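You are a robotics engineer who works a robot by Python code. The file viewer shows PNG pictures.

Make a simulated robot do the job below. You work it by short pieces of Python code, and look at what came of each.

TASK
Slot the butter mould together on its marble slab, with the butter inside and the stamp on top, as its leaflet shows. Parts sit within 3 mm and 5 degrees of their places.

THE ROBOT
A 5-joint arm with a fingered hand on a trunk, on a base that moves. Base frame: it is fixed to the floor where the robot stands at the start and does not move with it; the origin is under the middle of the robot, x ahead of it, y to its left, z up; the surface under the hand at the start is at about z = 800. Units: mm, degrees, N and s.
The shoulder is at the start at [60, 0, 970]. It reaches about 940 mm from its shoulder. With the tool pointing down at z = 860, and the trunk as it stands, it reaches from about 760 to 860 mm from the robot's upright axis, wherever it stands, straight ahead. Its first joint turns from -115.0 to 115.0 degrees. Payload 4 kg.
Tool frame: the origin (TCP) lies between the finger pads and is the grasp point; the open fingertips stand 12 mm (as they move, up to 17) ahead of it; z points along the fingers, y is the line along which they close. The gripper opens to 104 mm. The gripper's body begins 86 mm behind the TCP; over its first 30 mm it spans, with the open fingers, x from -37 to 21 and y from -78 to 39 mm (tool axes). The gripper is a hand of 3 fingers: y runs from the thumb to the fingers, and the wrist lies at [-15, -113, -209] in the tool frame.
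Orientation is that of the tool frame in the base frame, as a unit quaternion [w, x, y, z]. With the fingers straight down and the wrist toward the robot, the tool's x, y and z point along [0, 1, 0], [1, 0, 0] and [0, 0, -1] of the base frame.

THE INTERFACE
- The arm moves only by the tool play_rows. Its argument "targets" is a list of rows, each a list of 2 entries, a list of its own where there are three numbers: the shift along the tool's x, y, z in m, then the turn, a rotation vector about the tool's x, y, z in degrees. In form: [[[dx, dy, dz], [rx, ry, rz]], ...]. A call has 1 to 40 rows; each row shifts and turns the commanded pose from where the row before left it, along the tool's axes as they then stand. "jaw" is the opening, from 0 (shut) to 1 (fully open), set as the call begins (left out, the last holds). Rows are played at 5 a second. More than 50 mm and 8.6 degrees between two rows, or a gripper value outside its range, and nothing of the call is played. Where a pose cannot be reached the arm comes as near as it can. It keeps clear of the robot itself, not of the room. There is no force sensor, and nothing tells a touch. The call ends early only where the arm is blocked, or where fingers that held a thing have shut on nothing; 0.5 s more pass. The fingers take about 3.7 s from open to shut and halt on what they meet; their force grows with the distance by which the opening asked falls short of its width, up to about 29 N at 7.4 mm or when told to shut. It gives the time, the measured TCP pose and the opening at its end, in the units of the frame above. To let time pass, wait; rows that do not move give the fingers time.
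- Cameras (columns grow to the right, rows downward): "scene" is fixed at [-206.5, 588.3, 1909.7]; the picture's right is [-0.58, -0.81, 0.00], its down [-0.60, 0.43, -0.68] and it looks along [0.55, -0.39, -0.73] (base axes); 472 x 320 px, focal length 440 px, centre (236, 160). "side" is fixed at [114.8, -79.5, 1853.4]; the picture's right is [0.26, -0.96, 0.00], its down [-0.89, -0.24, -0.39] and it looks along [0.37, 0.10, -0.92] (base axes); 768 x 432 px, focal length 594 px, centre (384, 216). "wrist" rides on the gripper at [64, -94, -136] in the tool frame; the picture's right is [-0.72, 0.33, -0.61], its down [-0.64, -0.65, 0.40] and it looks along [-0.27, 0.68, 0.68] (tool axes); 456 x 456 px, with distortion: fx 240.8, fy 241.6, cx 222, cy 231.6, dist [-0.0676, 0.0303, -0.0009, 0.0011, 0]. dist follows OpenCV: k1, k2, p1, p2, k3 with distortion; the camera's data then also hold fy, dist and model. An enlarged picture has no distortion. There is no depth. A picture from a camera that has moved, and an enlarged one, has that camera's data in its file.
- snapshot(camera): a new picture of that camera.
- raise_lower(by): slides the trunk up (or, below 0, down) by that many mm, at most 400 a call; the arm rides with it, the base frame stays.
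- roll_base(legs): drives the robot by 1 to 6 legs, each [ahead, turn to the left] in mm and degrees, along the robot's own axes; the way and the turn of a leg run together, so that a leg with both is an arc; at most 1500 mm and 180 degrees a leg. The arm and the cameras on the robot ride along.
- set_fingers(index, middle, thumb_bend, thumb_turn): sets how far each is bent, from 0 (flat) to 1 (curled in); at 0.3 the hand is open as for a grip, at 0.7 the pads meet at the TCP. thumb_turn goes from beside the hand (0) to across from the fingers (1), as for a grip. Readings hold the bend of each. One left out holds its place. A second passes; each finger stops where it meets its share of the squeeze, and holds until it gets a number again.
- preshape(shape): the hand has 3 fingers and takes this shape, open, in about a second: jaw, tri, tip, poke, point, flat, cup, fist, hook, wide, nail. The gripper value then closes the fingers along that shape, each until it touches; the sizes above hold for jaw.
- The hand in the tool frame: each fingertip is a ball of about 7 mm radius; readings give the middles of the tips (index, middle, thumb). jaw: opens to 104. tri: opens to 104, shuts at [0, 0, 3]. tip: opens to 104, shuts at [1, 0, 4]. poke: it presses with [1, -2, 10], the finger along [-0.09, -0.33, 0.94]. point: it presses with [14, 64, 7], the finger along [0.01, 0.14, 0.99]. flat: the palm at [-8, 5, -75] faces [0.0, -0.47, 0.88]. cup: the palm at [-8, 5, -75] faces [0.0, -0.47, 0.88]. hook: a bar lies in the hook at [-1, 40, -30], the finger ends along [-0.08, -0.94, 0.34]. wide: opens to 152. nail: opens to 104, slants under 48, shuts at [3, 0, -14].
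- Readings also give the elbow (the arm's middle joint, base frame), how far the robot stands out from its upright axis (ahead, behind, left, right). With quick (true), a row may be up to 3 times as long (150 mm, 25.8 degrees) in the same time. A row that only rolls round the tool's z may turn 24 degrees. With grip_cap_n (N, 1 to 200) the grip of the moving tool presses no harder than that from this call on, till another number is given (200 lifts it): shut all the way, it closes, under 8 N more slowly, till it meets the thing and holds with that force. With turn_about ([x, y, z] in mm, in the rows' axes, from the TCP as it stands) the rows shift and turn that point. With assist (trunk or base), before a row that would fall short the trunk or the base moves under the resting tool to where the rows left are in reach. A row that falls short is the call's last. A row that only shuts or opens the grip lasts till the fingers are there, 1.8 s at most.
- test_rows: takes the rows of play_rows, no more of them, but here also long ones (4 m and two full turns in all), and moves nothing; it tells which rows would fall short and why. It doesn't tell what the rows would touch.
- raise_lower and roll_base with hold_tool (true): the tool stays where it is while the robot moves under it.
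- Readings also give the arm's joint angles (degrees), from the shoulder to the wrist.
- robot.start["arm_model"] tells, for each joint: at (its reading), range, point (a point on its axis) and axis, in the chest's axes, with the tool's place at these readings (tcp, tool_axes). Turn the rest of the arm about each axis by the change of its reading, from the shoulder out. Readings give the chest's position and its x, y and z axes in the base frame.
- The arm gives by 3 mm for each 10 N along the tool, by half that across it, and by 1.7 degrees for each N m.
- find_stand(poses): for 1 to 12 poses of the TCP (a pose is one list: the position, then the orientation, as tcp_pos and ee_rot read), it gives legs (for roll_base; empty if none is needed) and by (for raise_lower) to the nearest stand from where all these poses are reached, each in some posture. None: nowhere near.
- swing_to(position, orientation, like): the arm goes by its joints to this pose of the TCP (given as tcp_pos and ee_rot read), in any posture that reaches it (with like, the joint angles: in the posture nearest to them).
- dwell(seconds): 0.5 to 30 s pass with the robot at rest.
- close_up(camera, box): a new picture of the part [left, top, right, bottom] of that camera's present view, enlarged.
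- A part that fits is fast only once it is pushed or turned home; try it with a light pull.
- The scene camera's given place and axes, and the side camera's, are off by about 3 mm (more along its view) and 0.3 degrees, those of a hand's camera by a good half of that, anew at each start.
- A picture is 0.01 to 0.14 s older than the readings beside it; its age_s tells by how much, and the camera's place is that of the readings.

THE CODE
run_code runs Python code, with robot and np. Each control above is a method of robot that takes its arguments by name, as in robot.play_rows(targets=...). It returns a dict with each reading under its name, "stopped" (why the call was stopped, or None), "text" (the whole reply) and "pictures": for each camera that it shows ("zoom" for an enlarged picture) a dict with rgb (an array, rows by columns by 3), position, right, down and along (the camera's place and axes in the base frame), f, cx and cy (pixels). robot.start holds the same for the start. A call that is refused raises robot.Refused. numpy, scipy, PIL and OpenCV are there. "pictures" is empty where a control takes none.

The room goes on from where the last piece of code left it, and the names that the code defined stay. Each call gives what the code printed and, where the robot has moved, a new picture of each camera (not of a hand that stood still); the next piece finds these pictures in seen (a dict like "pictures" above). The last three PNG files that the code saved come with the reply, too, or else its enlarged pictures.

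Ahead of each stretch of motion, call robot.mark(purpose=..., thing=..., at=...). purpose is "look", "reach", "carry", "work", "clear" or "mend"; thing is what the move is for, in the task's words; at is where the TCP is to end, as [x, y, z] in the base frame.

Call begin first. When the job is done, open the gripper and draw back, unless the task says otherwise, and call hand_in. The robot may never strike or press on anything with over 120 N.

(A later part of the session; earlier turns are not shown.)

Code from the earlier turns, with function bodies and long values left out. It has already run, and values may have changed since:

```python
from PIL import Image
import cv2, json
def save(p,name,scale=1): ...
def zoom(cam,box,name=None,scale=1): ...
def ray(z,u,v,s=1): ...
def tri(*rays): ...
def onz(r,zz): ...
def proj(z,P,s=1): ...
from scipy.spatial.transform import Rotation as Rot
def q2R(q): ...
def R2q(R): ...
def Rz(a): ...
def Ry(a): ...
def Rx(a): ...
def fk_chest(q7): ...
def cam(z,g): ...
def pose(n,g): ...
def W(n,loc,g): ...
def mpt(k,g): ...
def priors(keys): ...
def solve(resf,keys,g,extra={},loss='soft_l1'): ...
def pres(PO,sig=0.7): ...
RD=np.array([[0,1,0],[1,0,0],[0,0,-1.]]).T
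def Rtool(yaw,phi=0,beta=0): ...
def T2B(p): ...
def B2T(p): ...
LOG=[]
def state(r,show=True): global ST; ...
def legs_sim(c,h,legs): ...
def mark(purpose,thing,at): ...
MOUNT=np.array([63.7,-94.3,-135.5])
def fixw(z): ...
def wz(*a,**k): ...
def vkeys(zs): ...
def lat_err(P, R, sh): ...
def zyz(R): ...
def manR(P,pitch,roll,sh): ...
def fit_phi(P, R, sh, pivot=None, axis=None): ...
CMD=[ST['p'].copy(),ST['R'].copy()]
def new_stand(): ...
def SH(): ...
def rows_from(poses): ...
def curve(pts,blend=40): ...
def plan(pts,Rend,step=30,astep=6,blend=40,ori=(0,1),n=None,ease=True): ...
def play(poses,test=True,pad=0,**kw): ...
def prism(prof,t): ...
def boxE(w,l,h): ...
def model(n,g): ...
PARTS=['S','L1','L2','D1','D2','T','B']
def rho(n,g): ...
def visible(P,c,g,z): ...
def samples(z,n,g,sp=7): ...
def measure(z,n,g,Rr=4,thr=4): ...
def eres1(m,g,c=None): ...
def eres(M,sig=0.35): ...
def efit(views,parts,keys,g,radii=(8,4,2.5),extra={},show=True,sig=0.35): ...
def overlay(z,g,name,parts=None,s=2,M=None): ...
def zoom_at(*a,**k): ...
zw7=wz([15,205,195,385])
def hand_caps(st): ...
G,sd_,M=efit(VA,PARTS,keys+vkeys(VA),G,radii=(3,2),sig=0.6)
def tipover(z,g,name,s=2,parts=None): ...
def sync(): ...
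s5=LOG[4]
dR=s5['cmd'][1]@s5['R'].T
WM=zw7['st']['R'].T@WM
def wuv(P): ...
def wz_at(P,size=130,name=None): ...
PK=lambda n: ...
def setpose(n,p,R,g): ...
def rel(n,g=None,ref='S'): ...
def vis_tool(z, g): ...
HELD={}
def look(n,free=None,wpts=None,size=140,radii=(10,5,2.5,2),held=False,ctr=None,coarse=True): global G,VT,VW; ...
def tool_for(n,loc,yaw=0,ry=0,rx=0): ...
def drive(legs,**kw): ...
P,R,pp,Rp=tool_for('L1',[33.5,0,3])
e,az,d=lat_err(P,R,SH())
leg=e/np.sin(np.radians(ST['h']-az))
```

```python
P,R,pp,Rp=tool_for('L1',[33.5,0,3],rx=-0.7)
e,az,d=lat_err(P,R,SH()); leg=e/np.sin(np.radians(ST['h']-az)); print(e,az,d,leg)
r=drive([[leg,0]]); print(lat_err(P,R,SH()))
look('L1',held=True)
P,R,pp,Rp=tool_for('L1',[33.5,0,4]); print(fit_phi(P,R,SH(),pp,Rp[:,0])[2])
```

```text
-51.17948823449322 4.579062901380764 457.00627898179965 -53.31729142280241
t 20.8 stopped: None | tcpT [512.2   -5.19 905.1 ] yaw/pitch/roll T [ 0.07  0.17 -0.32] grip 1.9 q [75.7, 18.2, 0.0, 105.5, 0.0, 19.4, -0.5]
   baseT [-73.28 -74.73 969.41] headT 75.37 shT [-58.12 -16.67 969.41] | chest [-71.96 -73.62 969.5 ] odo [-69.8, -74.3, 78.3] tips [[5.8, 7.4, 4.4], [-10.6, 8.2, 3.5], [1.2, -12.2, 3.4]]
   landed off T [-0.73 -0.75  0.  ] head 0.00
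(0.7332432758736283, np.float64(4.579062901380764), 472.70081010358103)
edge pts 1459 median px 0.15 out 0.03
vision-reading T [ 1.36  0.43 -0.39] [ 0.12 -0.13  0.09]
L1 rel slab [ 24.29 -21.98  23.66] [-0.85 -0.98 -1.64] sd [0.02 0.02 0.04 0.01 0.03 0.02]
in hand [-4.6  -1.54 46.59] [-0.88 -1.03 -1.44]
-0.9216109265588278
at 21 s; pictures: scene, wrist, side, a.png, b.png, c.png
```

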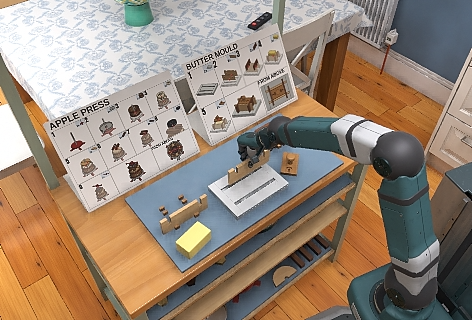

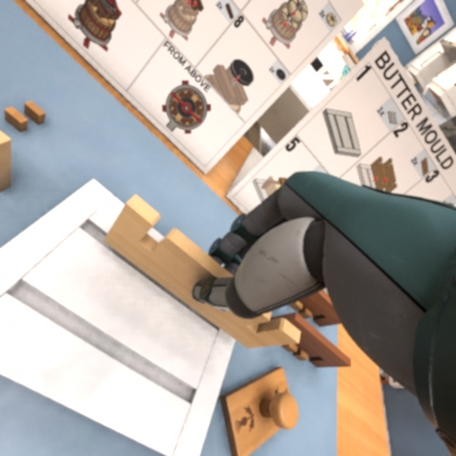

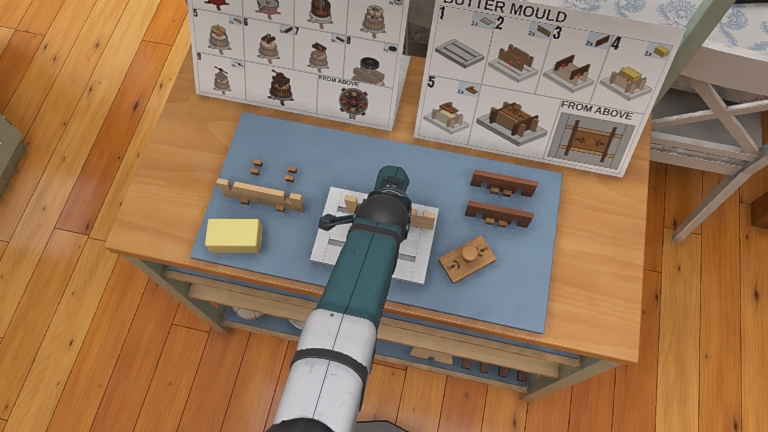

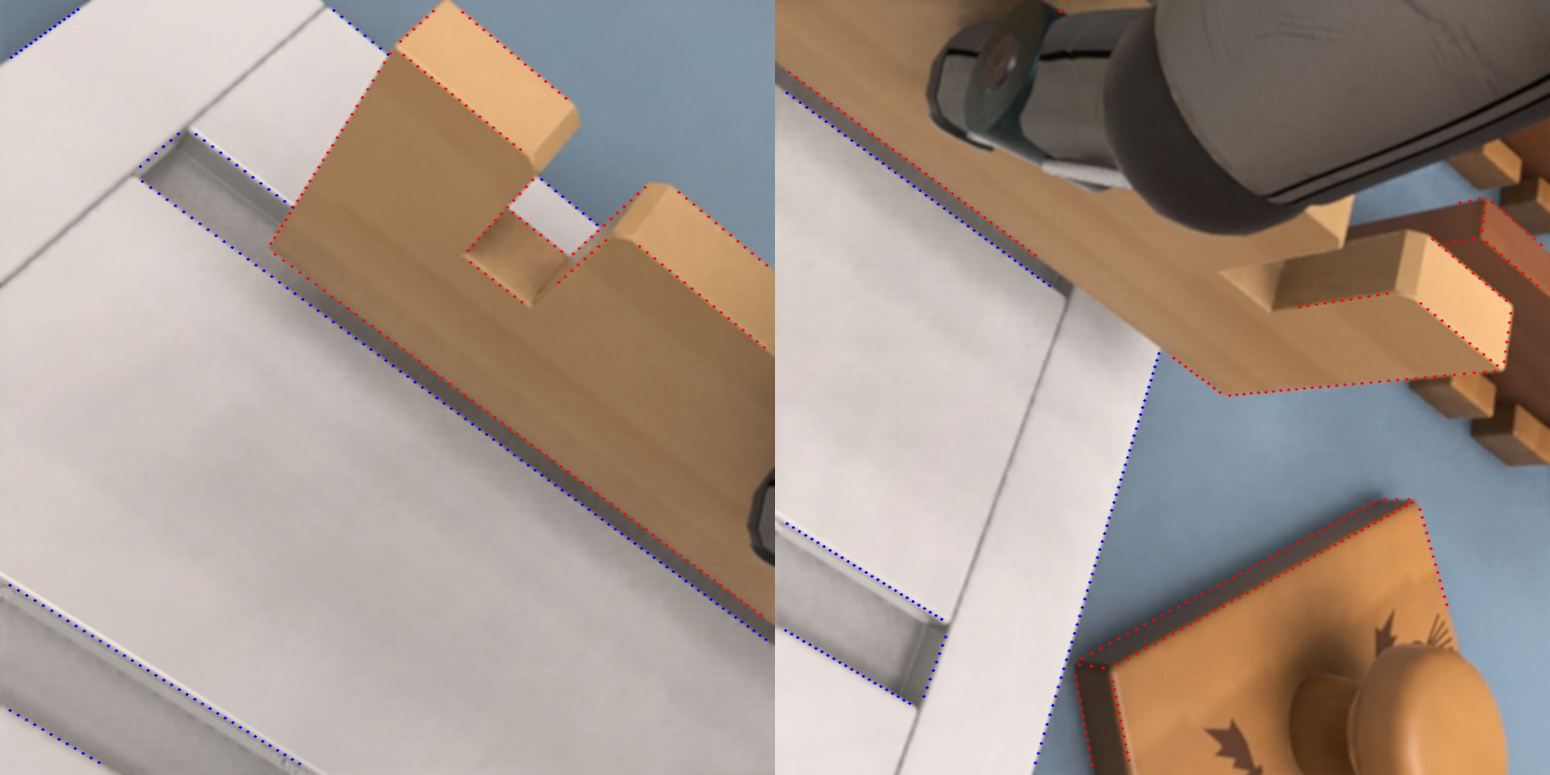

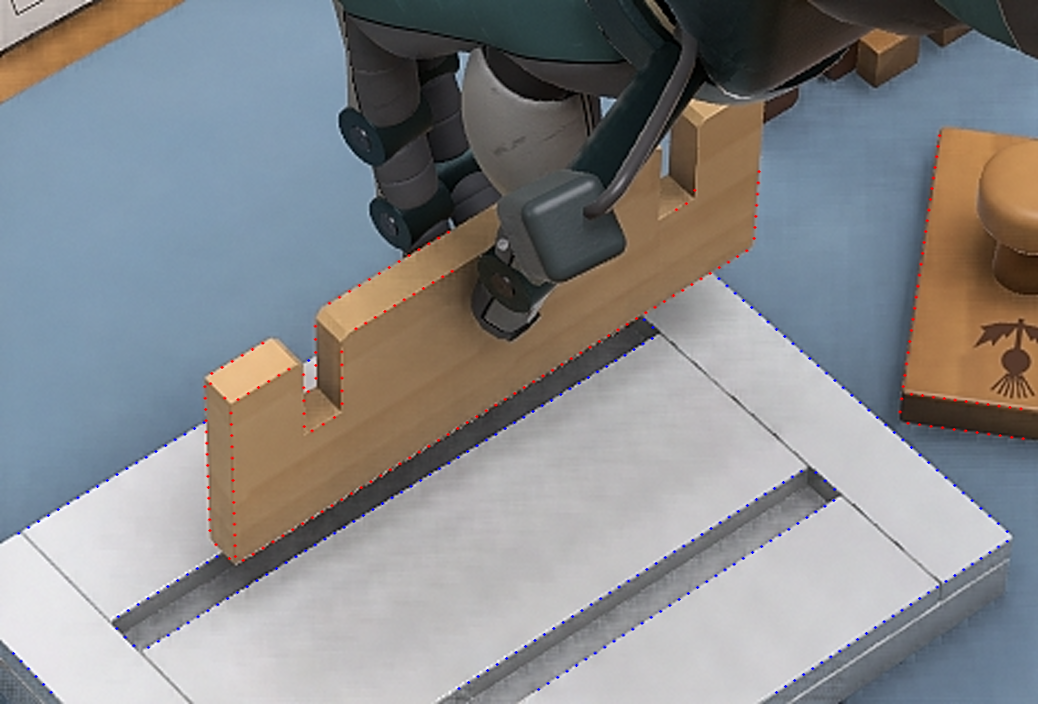

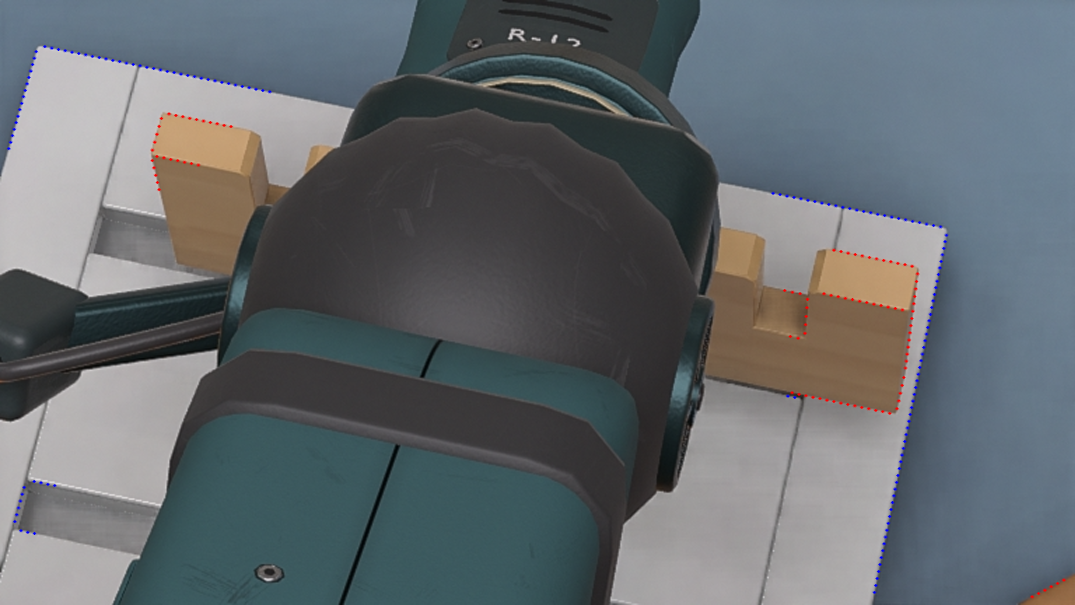

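```python
def aim(n,loc,yaw=0,ry=0,rx=0,axis=0):
    P,R,pp,Rp=tool_for(n,loc,yaw,ry,rx)
    dR=CMD[1]@VT[1].T; dp=CMD[0]-VT[0]
    # shoulder as vision gives it
    pc,Rc,_=fk_chest(ST['q']); Rb=VT[1]@Rc.T; h=np.degrees(np.arctan2(Rb[1,0]-Rb[0,1],Rb[0,0]+Rb[1,1])); sh=VT[0]-Rz(h)@(pc-[60,0,0])
    e,az,_=lat_err(VT[0],VT[1],sh); sh=sh+e*np.array([-np.sin(np.radians(az)),np.cos(np.radians(az)),0])
    P,R,a=fit_phi(P,R,sh,pp,Rp[:,axis]); print('   forced turn about part axis',axis,'%.2f'%a)
    return P+dp,dR@R
P,R=aim('L1',[33.5,0,4.5])
r=play(plan([P+[0,0,8],P],R,step=8,blend=8))
look('L1',held=True)
```

```text
forced turn about part axis 0 -0.80
t 22.4 stopped: None | tcpT [522.79  17.8  886.5 ] yaw/pitch/roll T [1.21 0.95 0.52] grip 1.9 q [73.6, 21.6, 0.0, 103.6, 0.0, 18.8, 0.8]
   baseT [-72.44 -74.55 969.51] headT 75.45 shT [-57.36 -16.48 969.51] | chest [-71.83 -73.12 969.5 ] odo [-69.7, -74.2, 78.3] tips [[5.8, 7.4, 4.4], [-10.6, 8.2, 3.5], [1.2, -12.2, 3.4]]
   rows 6 meas-cmd T [0.7  1.64 0.52] [-0.01 -0.19  0.27]
edge pts 1437 median px 0.14 out 0.03
vision-reading T [ 0.82  0.01 -0.19] [ 0.04 -0.03  0.04]
L1 rel slab [33.8   1.15  5.16] [ 0.2  -0.1  -0.89] sd [0.02 0.02 0.04 0.01 0.03 0.02]
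in hand [-4.58 -1.49 46.65] [-0.91 -1.03 -1.43]
at 22 s; pictures: scene, wrist, side, a.png, b.png, c.png
```

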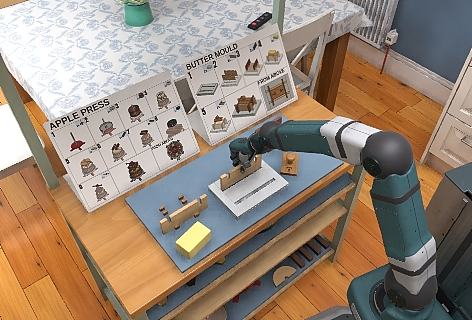

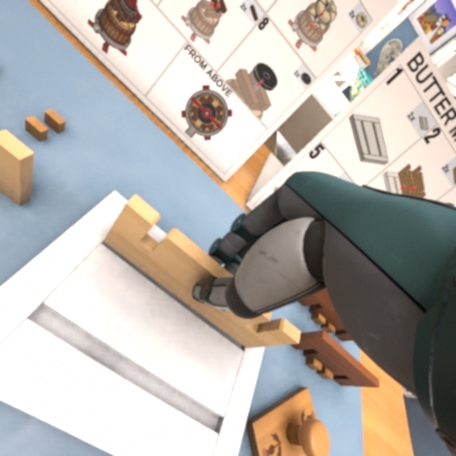

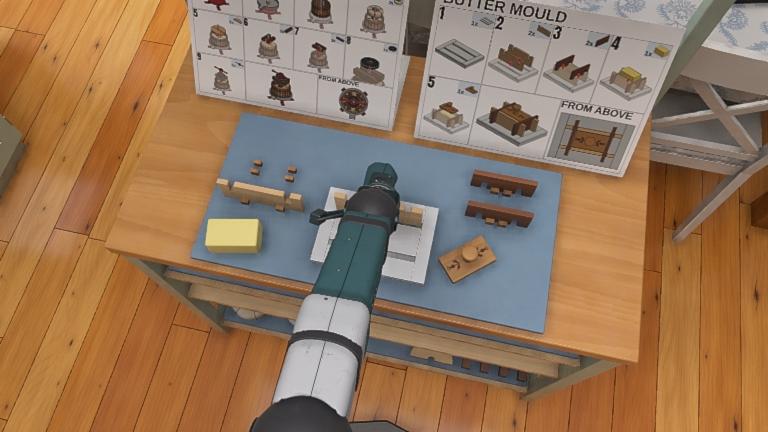

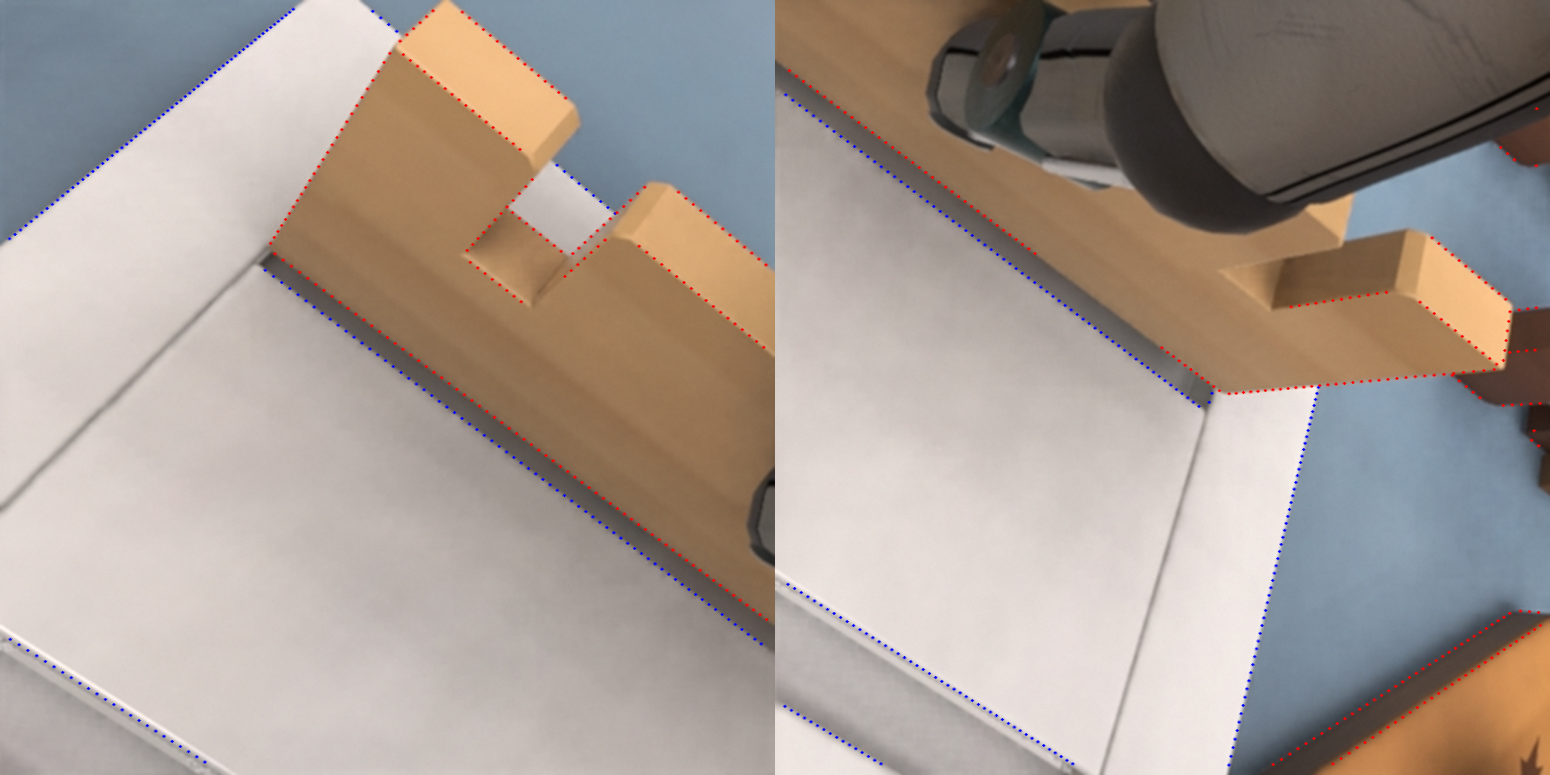

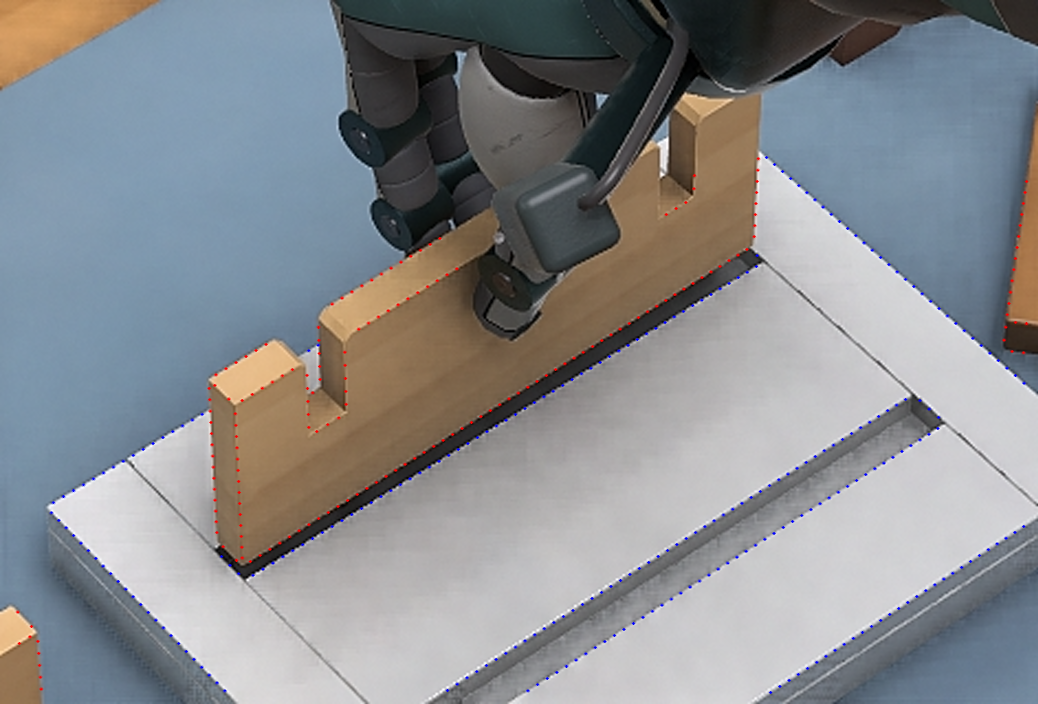

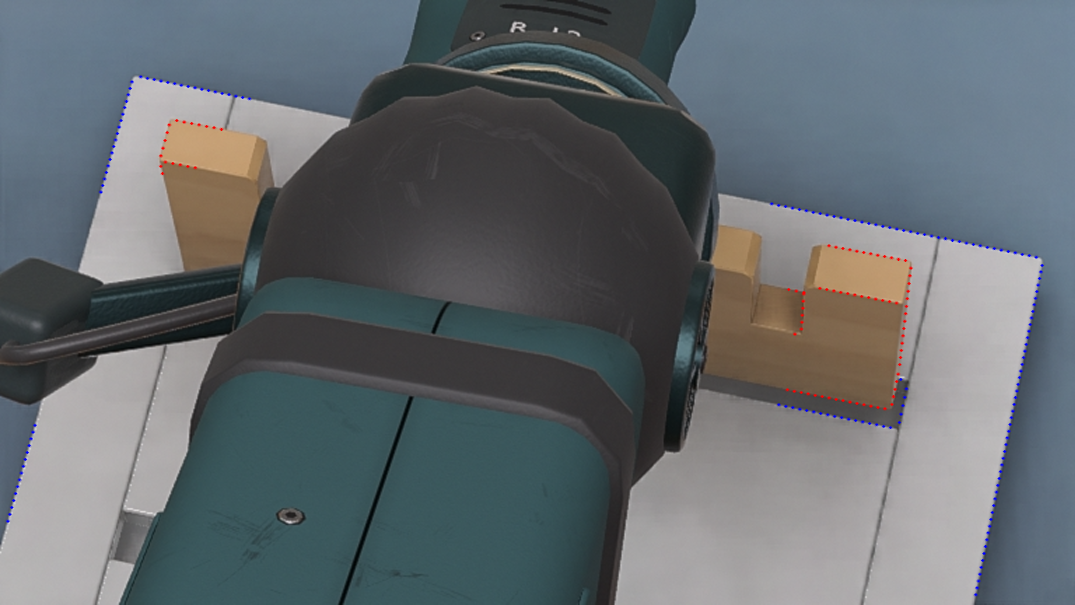

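```python
P,R=aim('L1',[33.5,-0.1,-2])
r=play(plan([P+[0,0,5],P],R,n=6,blend=1))
look('L1',held=True)
```

```text
forced turn about part axis 0 -0.85
t 24.0 stopped: None | tcpT [522.39  15.72 879.2 ] yaw/pitch/roll T [0.8  1.03 0.6 ] grip 2.7 q [73.8, 22.1, 0.0, 104.3, 0.0, 17.5, 1.0]
   baseT [-72.36 -74.23 969.87] headT 75.40 shT [-57.24 -16.17 969.87] | chest [-71.83 -73.12 969.5 ] odo [-69.7, -74.2, 78.3] tips [[5.8, 7.4, 4.4], [-11.4, 7.8, 2.9], [-0.5, -11.6, 3.4]]
   rows 6 meas-cmd T [0.49 0.86 0.39] [ 0.02 -0.21  0.06]
edge pts 1271 median px 0.17 out 0.05
vision-reading T [ 0.4   0.12 -0.7 ] [ 0.11 -0.22  0.03]
L1 rel slab [32.9  -1.89 -2.24] [ 0.02 -0.19 -2.  ] sd [0.03 0.02 0.04 0.02 0.03 0.04]
in hand [-5.79 -1.64 46.22] [-0.67 -1.01 -2.7 ]
at 24 s; pictures: scene, wrist, side, a.png, b.png, c.png
```

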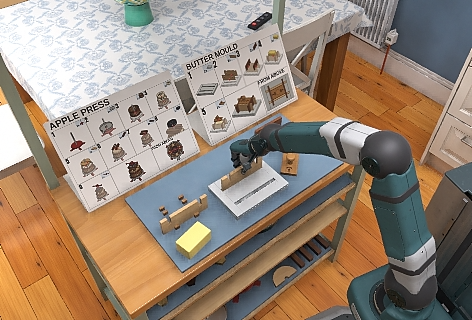

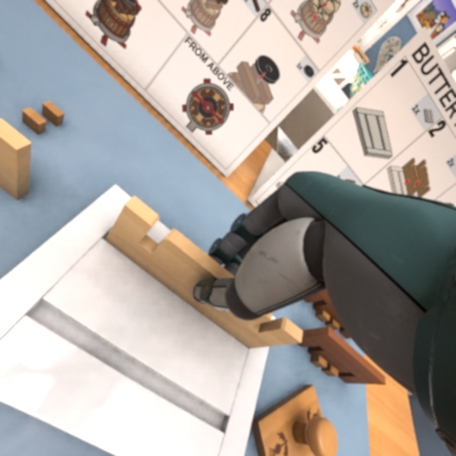

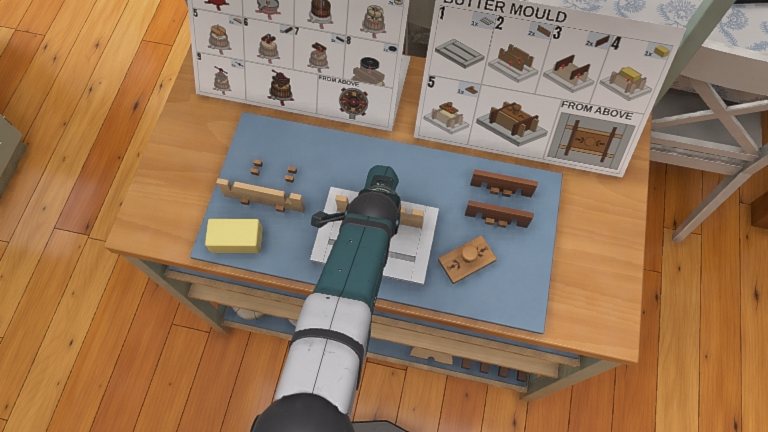

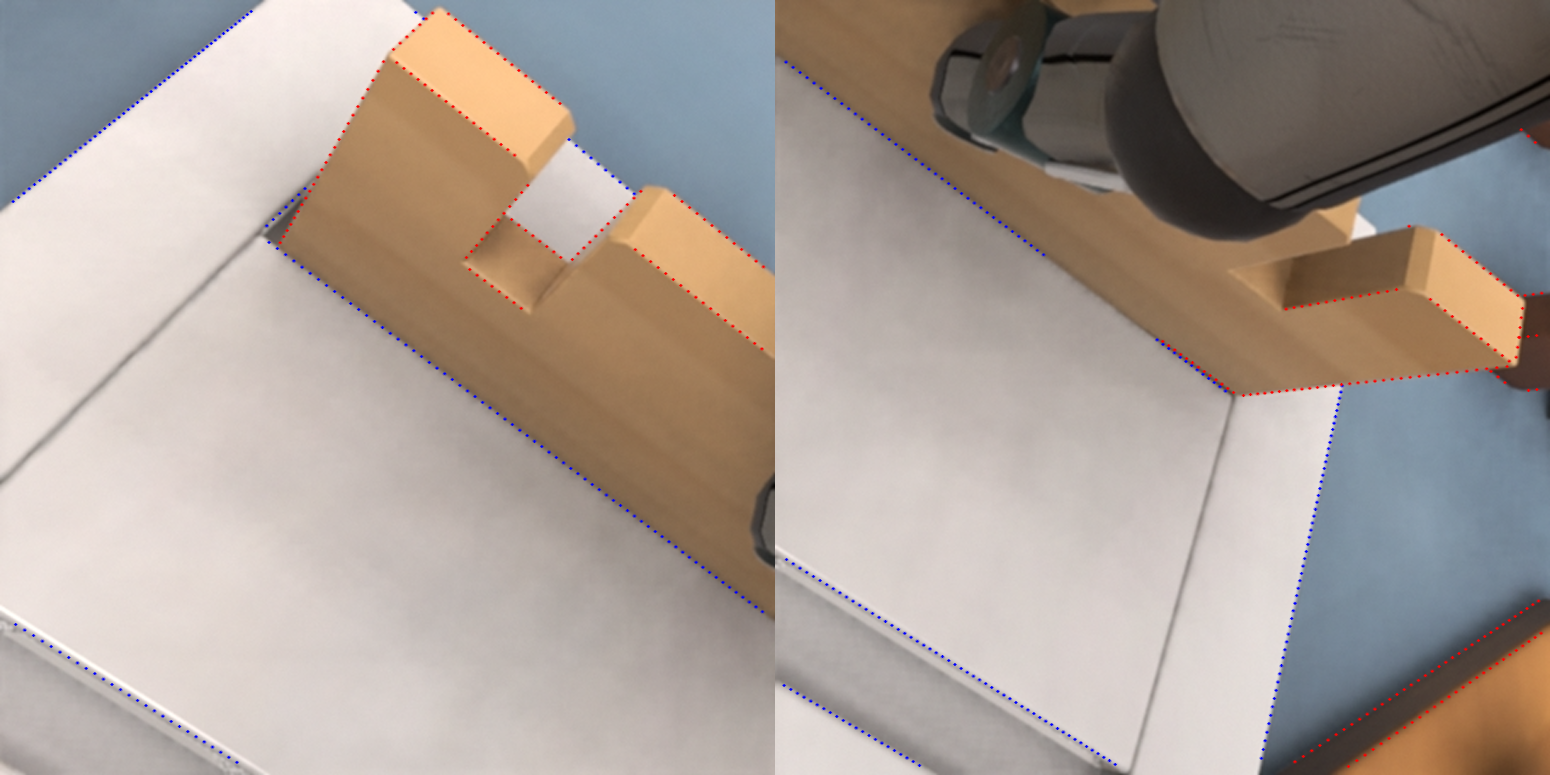

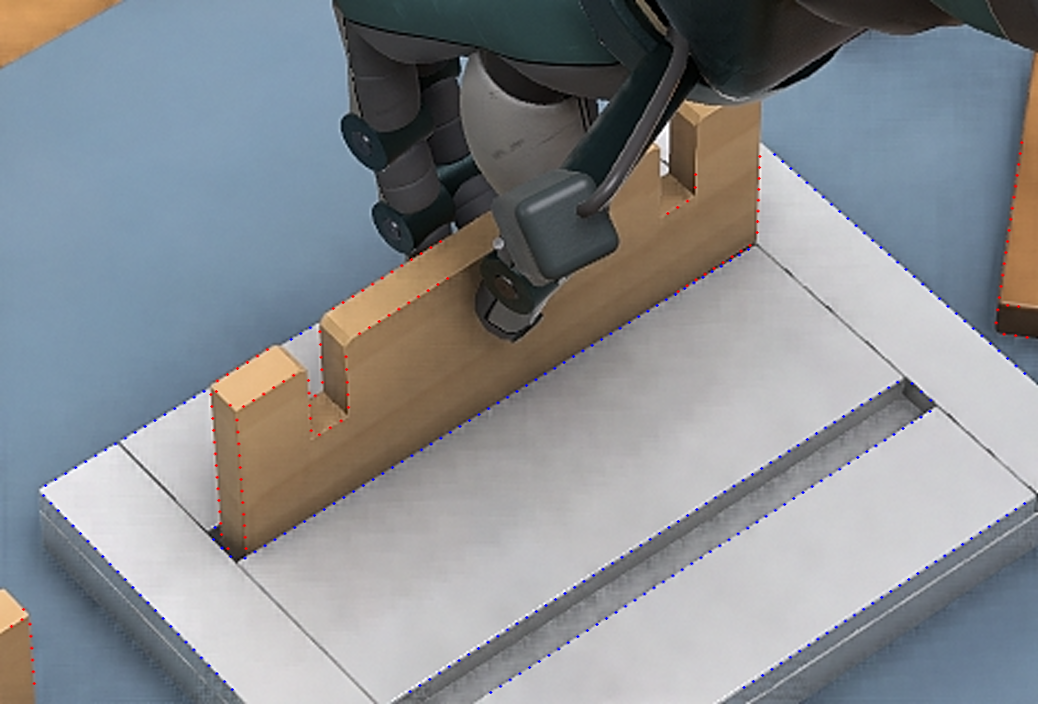

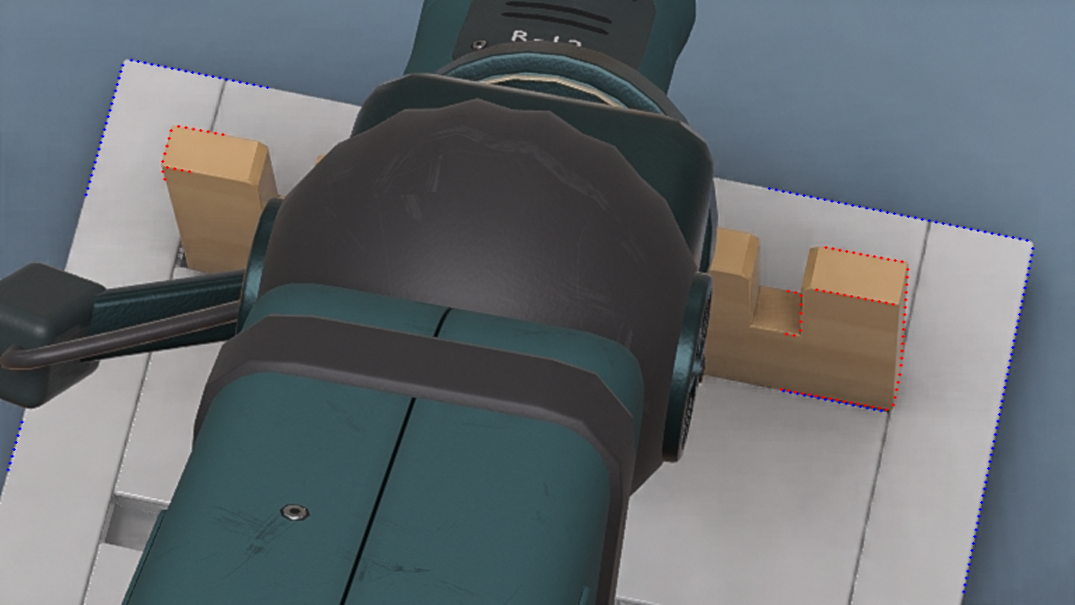

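```python
def nudge(*steps,n=None,**kw):
    P=CMD[0].copy(); pts=[]
    for s in steps: P=P+T2B(s); pts.append(P.copy())
    _,p0,r0=zyz(CMD[1]); R=CMD[1]@manR(CMD[0],p0,r0,SH()).T@manR(P,p0,r0,SH())
    return play(plan(pts,R,n=n,blend=kw.pop('blend',1),step=kw.pop('step',10),ease=kw.pop('ease',False)),**kw)
r=nudge([0.5,1.6,0],[0,0,-3.6],n=6)
look('L1',held=True)
```

```text
t 25.2 stopped: None | tcpT [522.1   17.94 876.2 ] yaw/pitch/roll T [0.8  1.03 0.76] grip 2.7 q [73.7, 22.4, 0.0, 104.4, 0.0, 17.2, 1.2]
   baseT [-72.47 -73.78 970.03] headT 75.46 shT [-57.41 -15.7  970.03] | chest [-71.73 -73.13 969.5 ] odo [-69.7, -74.2, 78.3] tips [[5.8, 7.4, 4.4], [-11.4, 7.8, 2.9], [-0.5, -11.6, 3.4]]
   rows 6 meas-cmd T [-0.29  1.48  0.99] [ 0.18 -0.21 -0.09]
edge pts 1262 median px 0.16 out 0.04
vision-reading T [ 0.68 -0.59 -0.38] [ 0.08 -0.17  0.04]
L1 rel slab [33.29  0.75 -5.06] [ 0.14 -0.79 -0.5 ] sd [0.04 0.02 0.05 0.02 0.03 0.04]
in hand [-4.77 -1.2  46.35] [-0.55 -1.65 -1.33]
at 25 s; pictures: scene, wrist, side, a.png, b.png, c.png
```

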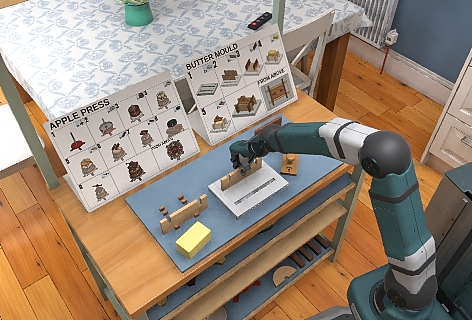

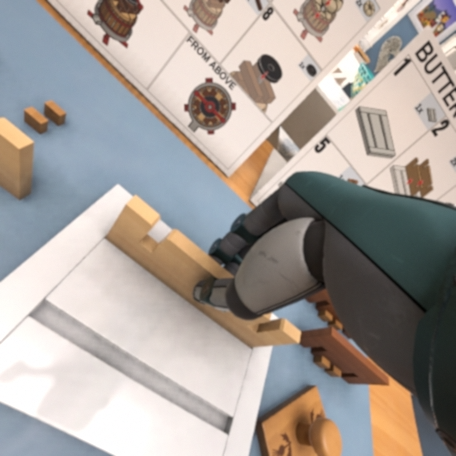

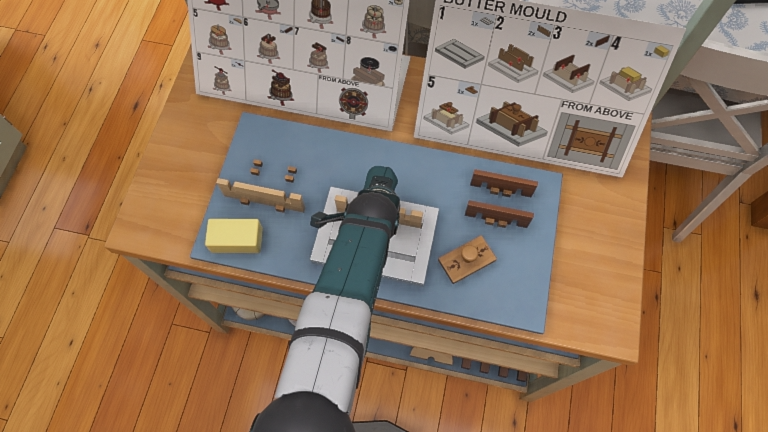

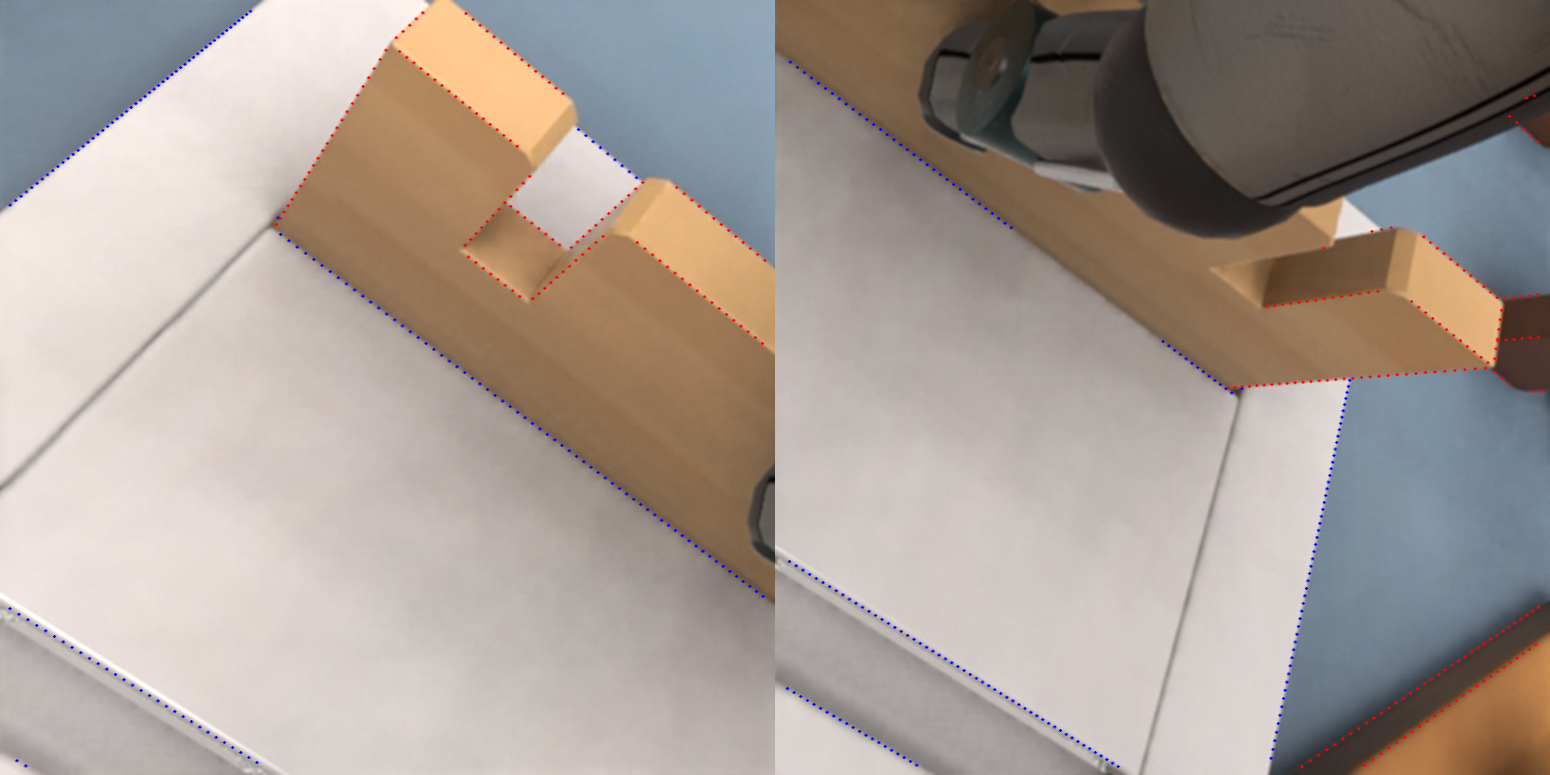

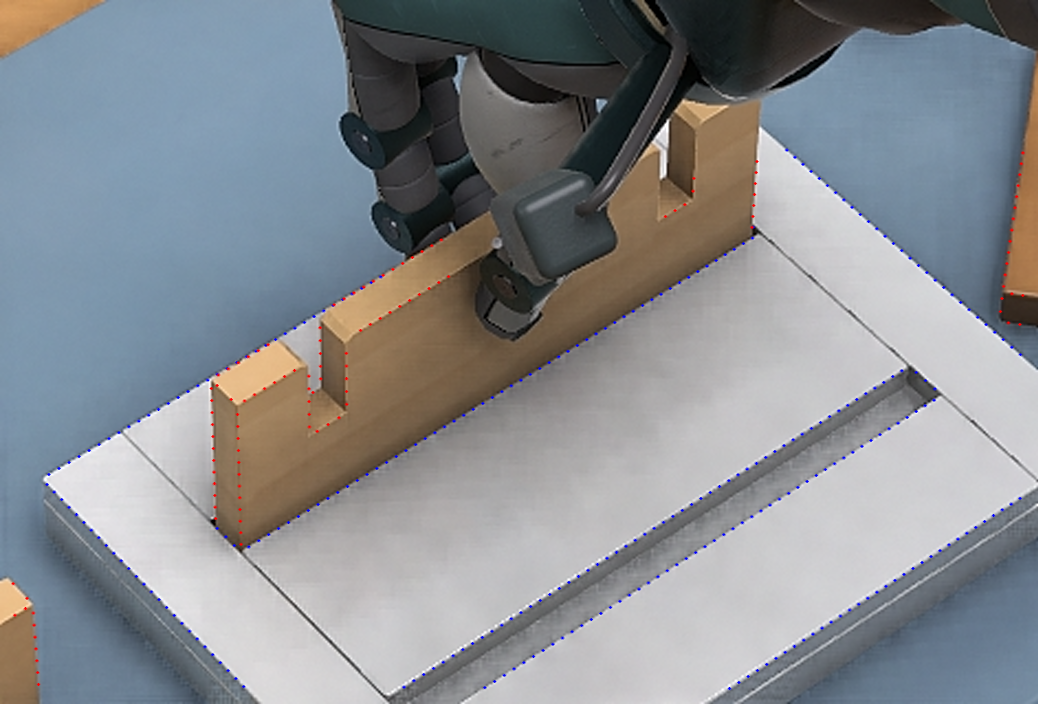

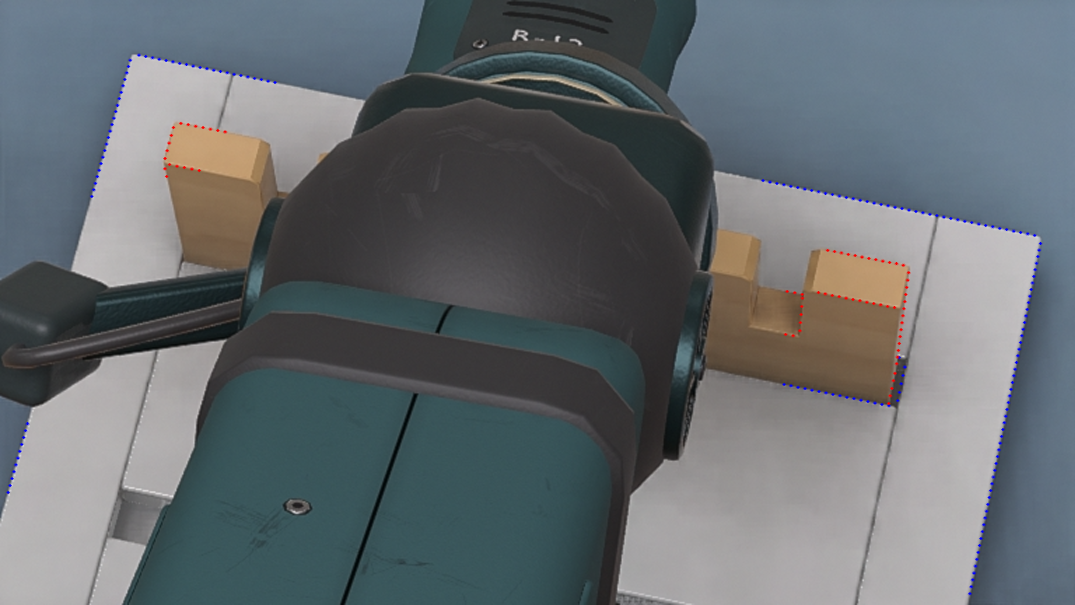

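```python
r=nudge([0.5,-0.5,-1.2],n=1)
mark('clear','far light side board',CMD[0]+[0,0,50])
r=play([],test=False,pad=1,jaw=0.3)
look('L1')
```

```text
t 25.8 stopped: None | tcpT [523.55  16.96 874.8 ] yaw/pitch/roll T [0.8  1.03 0.76] grip 2.7 q [73.7, 22.5, 0.0, 104.5, 0.0, 17.0, 1.2]
   baseT [-70.9  -74.75 969.98] headT 75.46 shT [-55.84 -16.67 969.98] | chest [-71.83 -73.12 969.5 ] odo [-69.7, -74.2, 78.3] tips [[5.8, 7.4, 4.4], [-11.4, 7.8, 2.9], [-0.5, -11.6, 3.4]]
   rows 1 meas-cmd T [0.66 1.   0.79] [ 0.18 -0.21 -0.04]
t 27.0 stopped: None | tcpT [523.46  17.07 874.9 ] yaw/pitch/roll T [0.8  1.03 0.76] grip 33.1 q [73.7, 22.5, 0.0, 104.5, 0.0, 17.0, 1.1]
   baseT [-71.11 -73.74 970.1 ] headT 75.38 shT [-55.96 -15.68 970.1 ] | chest [-71.83 -73.12 969.5 ] odo [-69.7, -74.2, 78.3] tips [[6.6, 23.0, 4.3], [-11.8, 22.3, 4.4], [0.0, -23.4, 2.8]]
   rows 1 meas-cmd T [0.56 1.11 0.89] [ 0.18 -0.21 -0.04]
edge pts 1218 median px 0.13 out 0.05
vision-reading T [-0.42  0.23 -0.83] [ 0.03 -0.14  0.07]
L1 rel slab [33.61  0.86 -7.37] [ 0.35 -0.2  -0.01] sd [0.04 0.03 0.05 0.02 0.03 0.05]
in hand [-4.57 -1.09 46.92] [-0.38 -1.09 -0.79]
at 27 s; pictures: scene, wrist, side, a.png, b.png, c.png
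```

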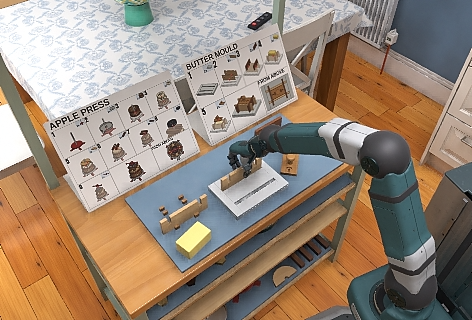

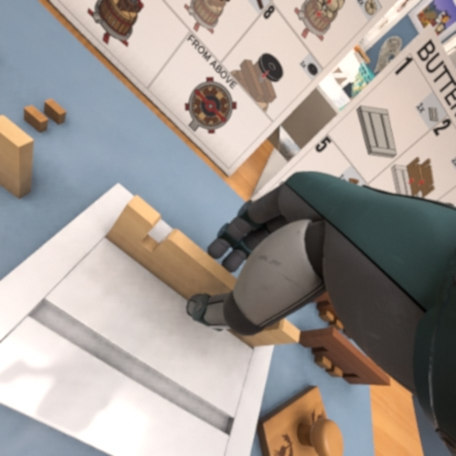

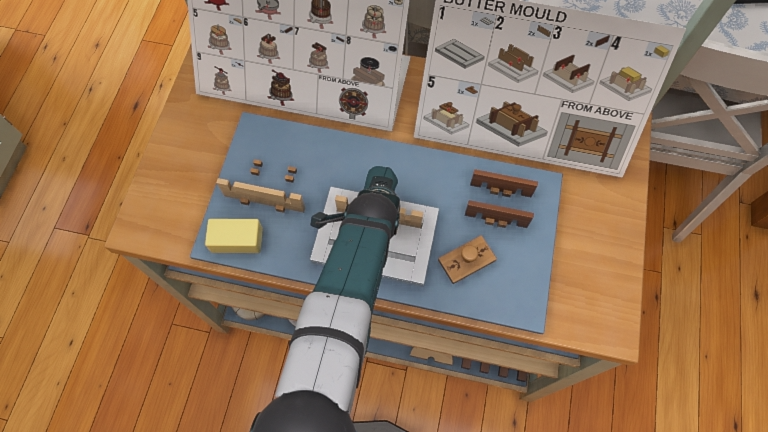

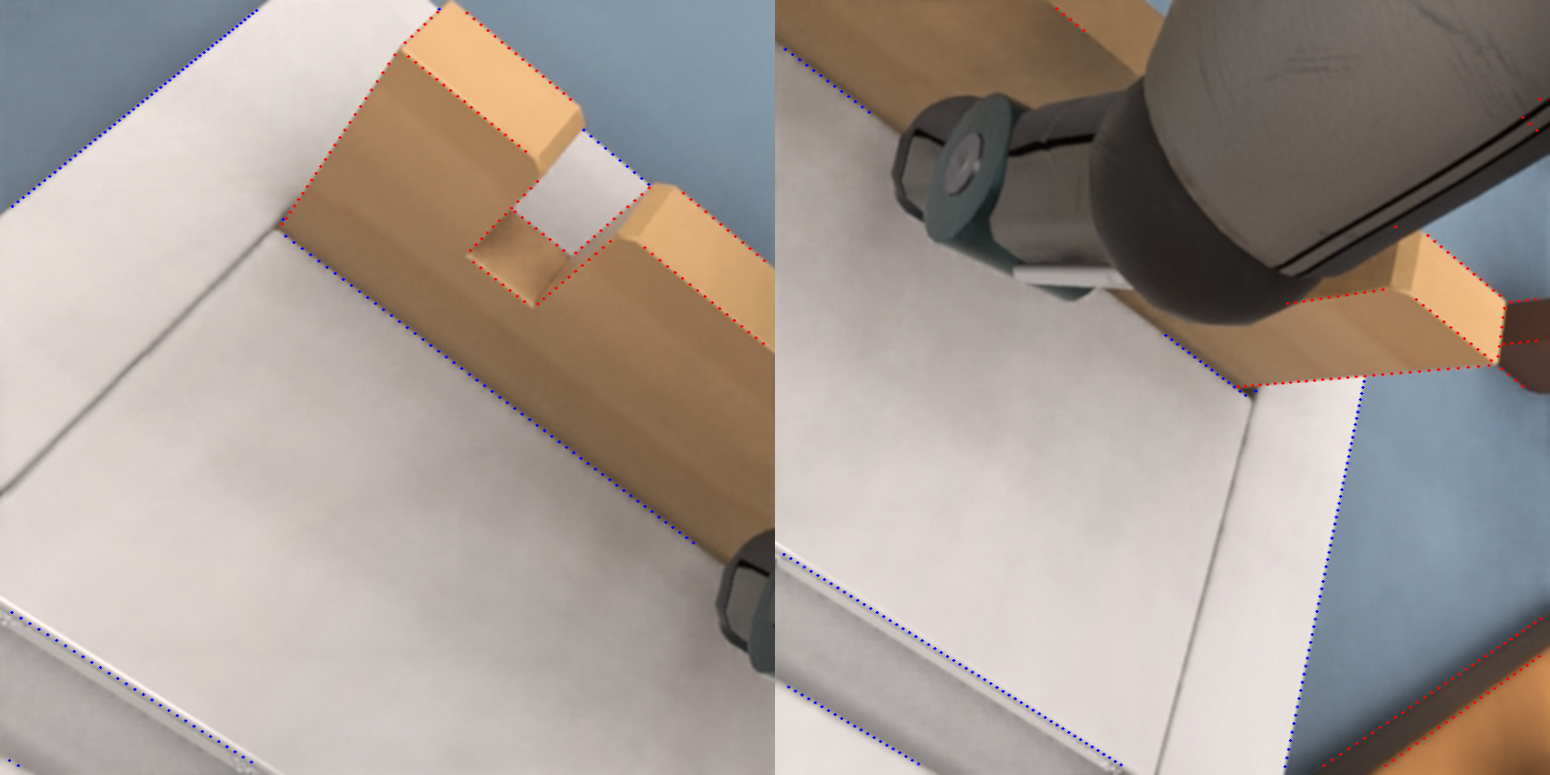

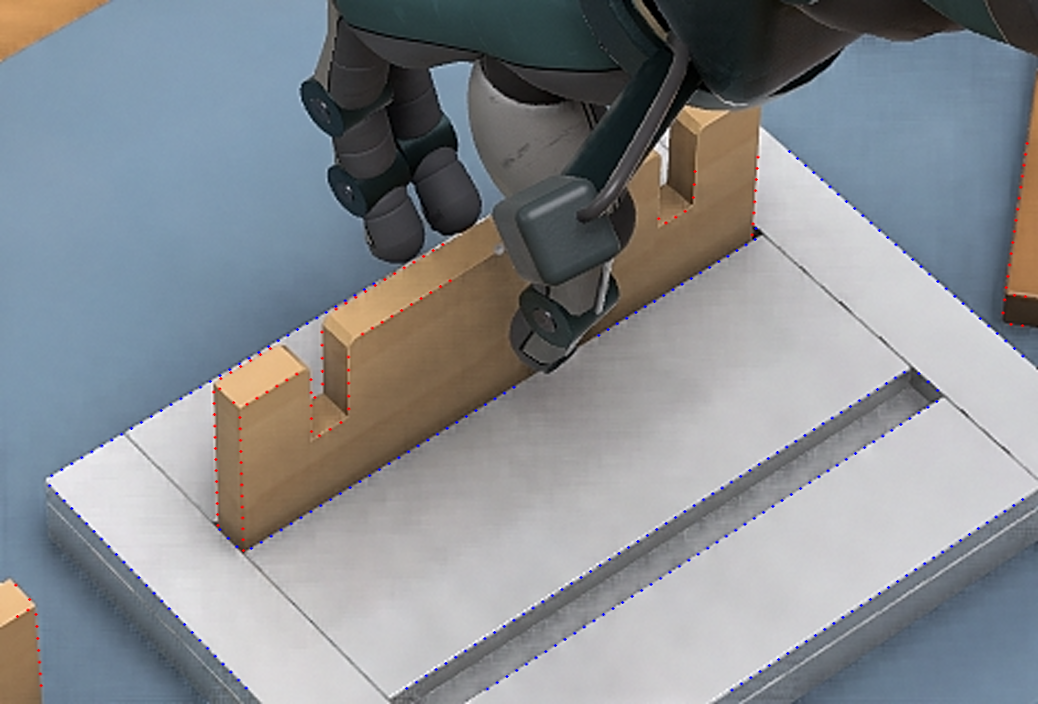

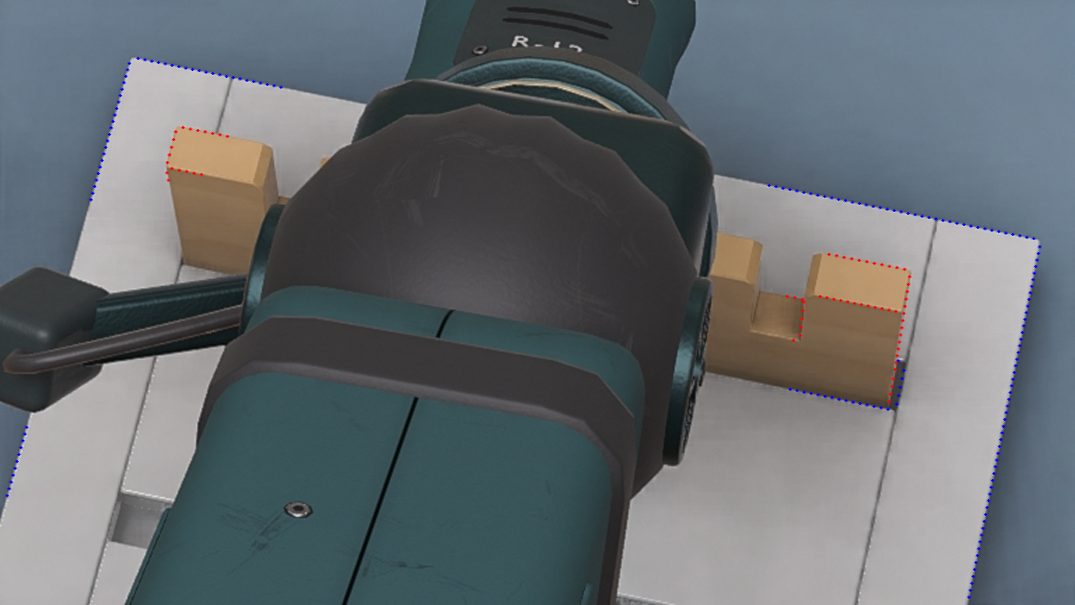

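```python
Pg=W('L2',[0,2.5,G['LH']-14],G); Rg=Rtool(G['L2a'])
e,az,d=lat_err(Pg,Rg,SH()); leg=e/np.sin(np.radians(ST['h']-az)); print(e,az,d,leg)
dv=Rz(ST['h'])@[leg,0,0]
Pup=Pg-dv; Pup[2]=918; print(B2T(Pup),B2T(CMD[0]))
r=play(plan([CMD[0]+[0,0,38],Pup],Rg,step=14,blend=10))
mark('reach','near light side board of the butter mould',Pg)
r=drive([[leg,0]]); print(lat_err(Pg,Rg,SH()))
look('L2',free=['L1'],ctr=W('L2',[0,-60,20],G))
```

```text
239.9305819888459 3.0495683732757985 456.20843675808027 248.0958548311555
[449.53  -0.17 918.  ] [522.89  15.96 874.01]
t 29.4 stopped: None | tcpT [451.13   0.74 919.9 ] yaw/pitch/roll T [-0.01  0.08  0.08] grip 33.3 q [75.2, 7.6, 0.0, 117.4, 0.0, 17.9, 0.2]
   baseT [-71.74 -73.8  970.1 ] headT 75.35 shT [-56.56 -15.75 970.1 ] | chest [-71.94 -73.22 969.5 ] odo [-69.7, -74.2, 78.3] tips [[6.6, 23.0, 4.3], [-11.8, 22.3, 4.4], [0.0, -23.4, 2.8]]
   rows 11 meas-cmd T [1.59 0.91 1.9 ] [ 0.08  0.08 -0.13]
t 31.3 stopped: None | tcpT [514.14 241.94 918.7 ] yaw/pitch/roll T [-0.18  0.16  0.  ] grip 33.3 q [75.3, 7.7, 0.0, 117.3, 0.0, 18.1, 0.1]
   baseT [ -8.76 169.64 969.46] headT 75.20 shT [  6.56 227.65 969.46] | chest [ -8.99 168.68 969.2 ] odo [-16.1, 168.6, 78.1] tips [[6.6, 23.0, 4.3], [-11.8, 22.3, 4.4], [0.0, -23.4, 2.8]]
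   landed off T [0.35 3.37 0.  ] head -0.14
(-3.810952172721361, np.float64(3.0495683732757985), 392.1499202661431)
edge pts 1135 median px 0.14 out 0.01
vision-reading T [-0.16 -0.87  0.16] [ 0.18 -0.22  0.15]
L1 rel slab [33.41  0.76 -7.05] [ 0.31 -0.01 -0.15] sd [0.15 0.1  0.19 0.11 0.12 0.09]
in hand [ -4.02  -1.91 105.78] [ 0.15  0.05 -0.18]
at 31 s; pictures: scene, wrist, side, a.png, b.png, c.png
```

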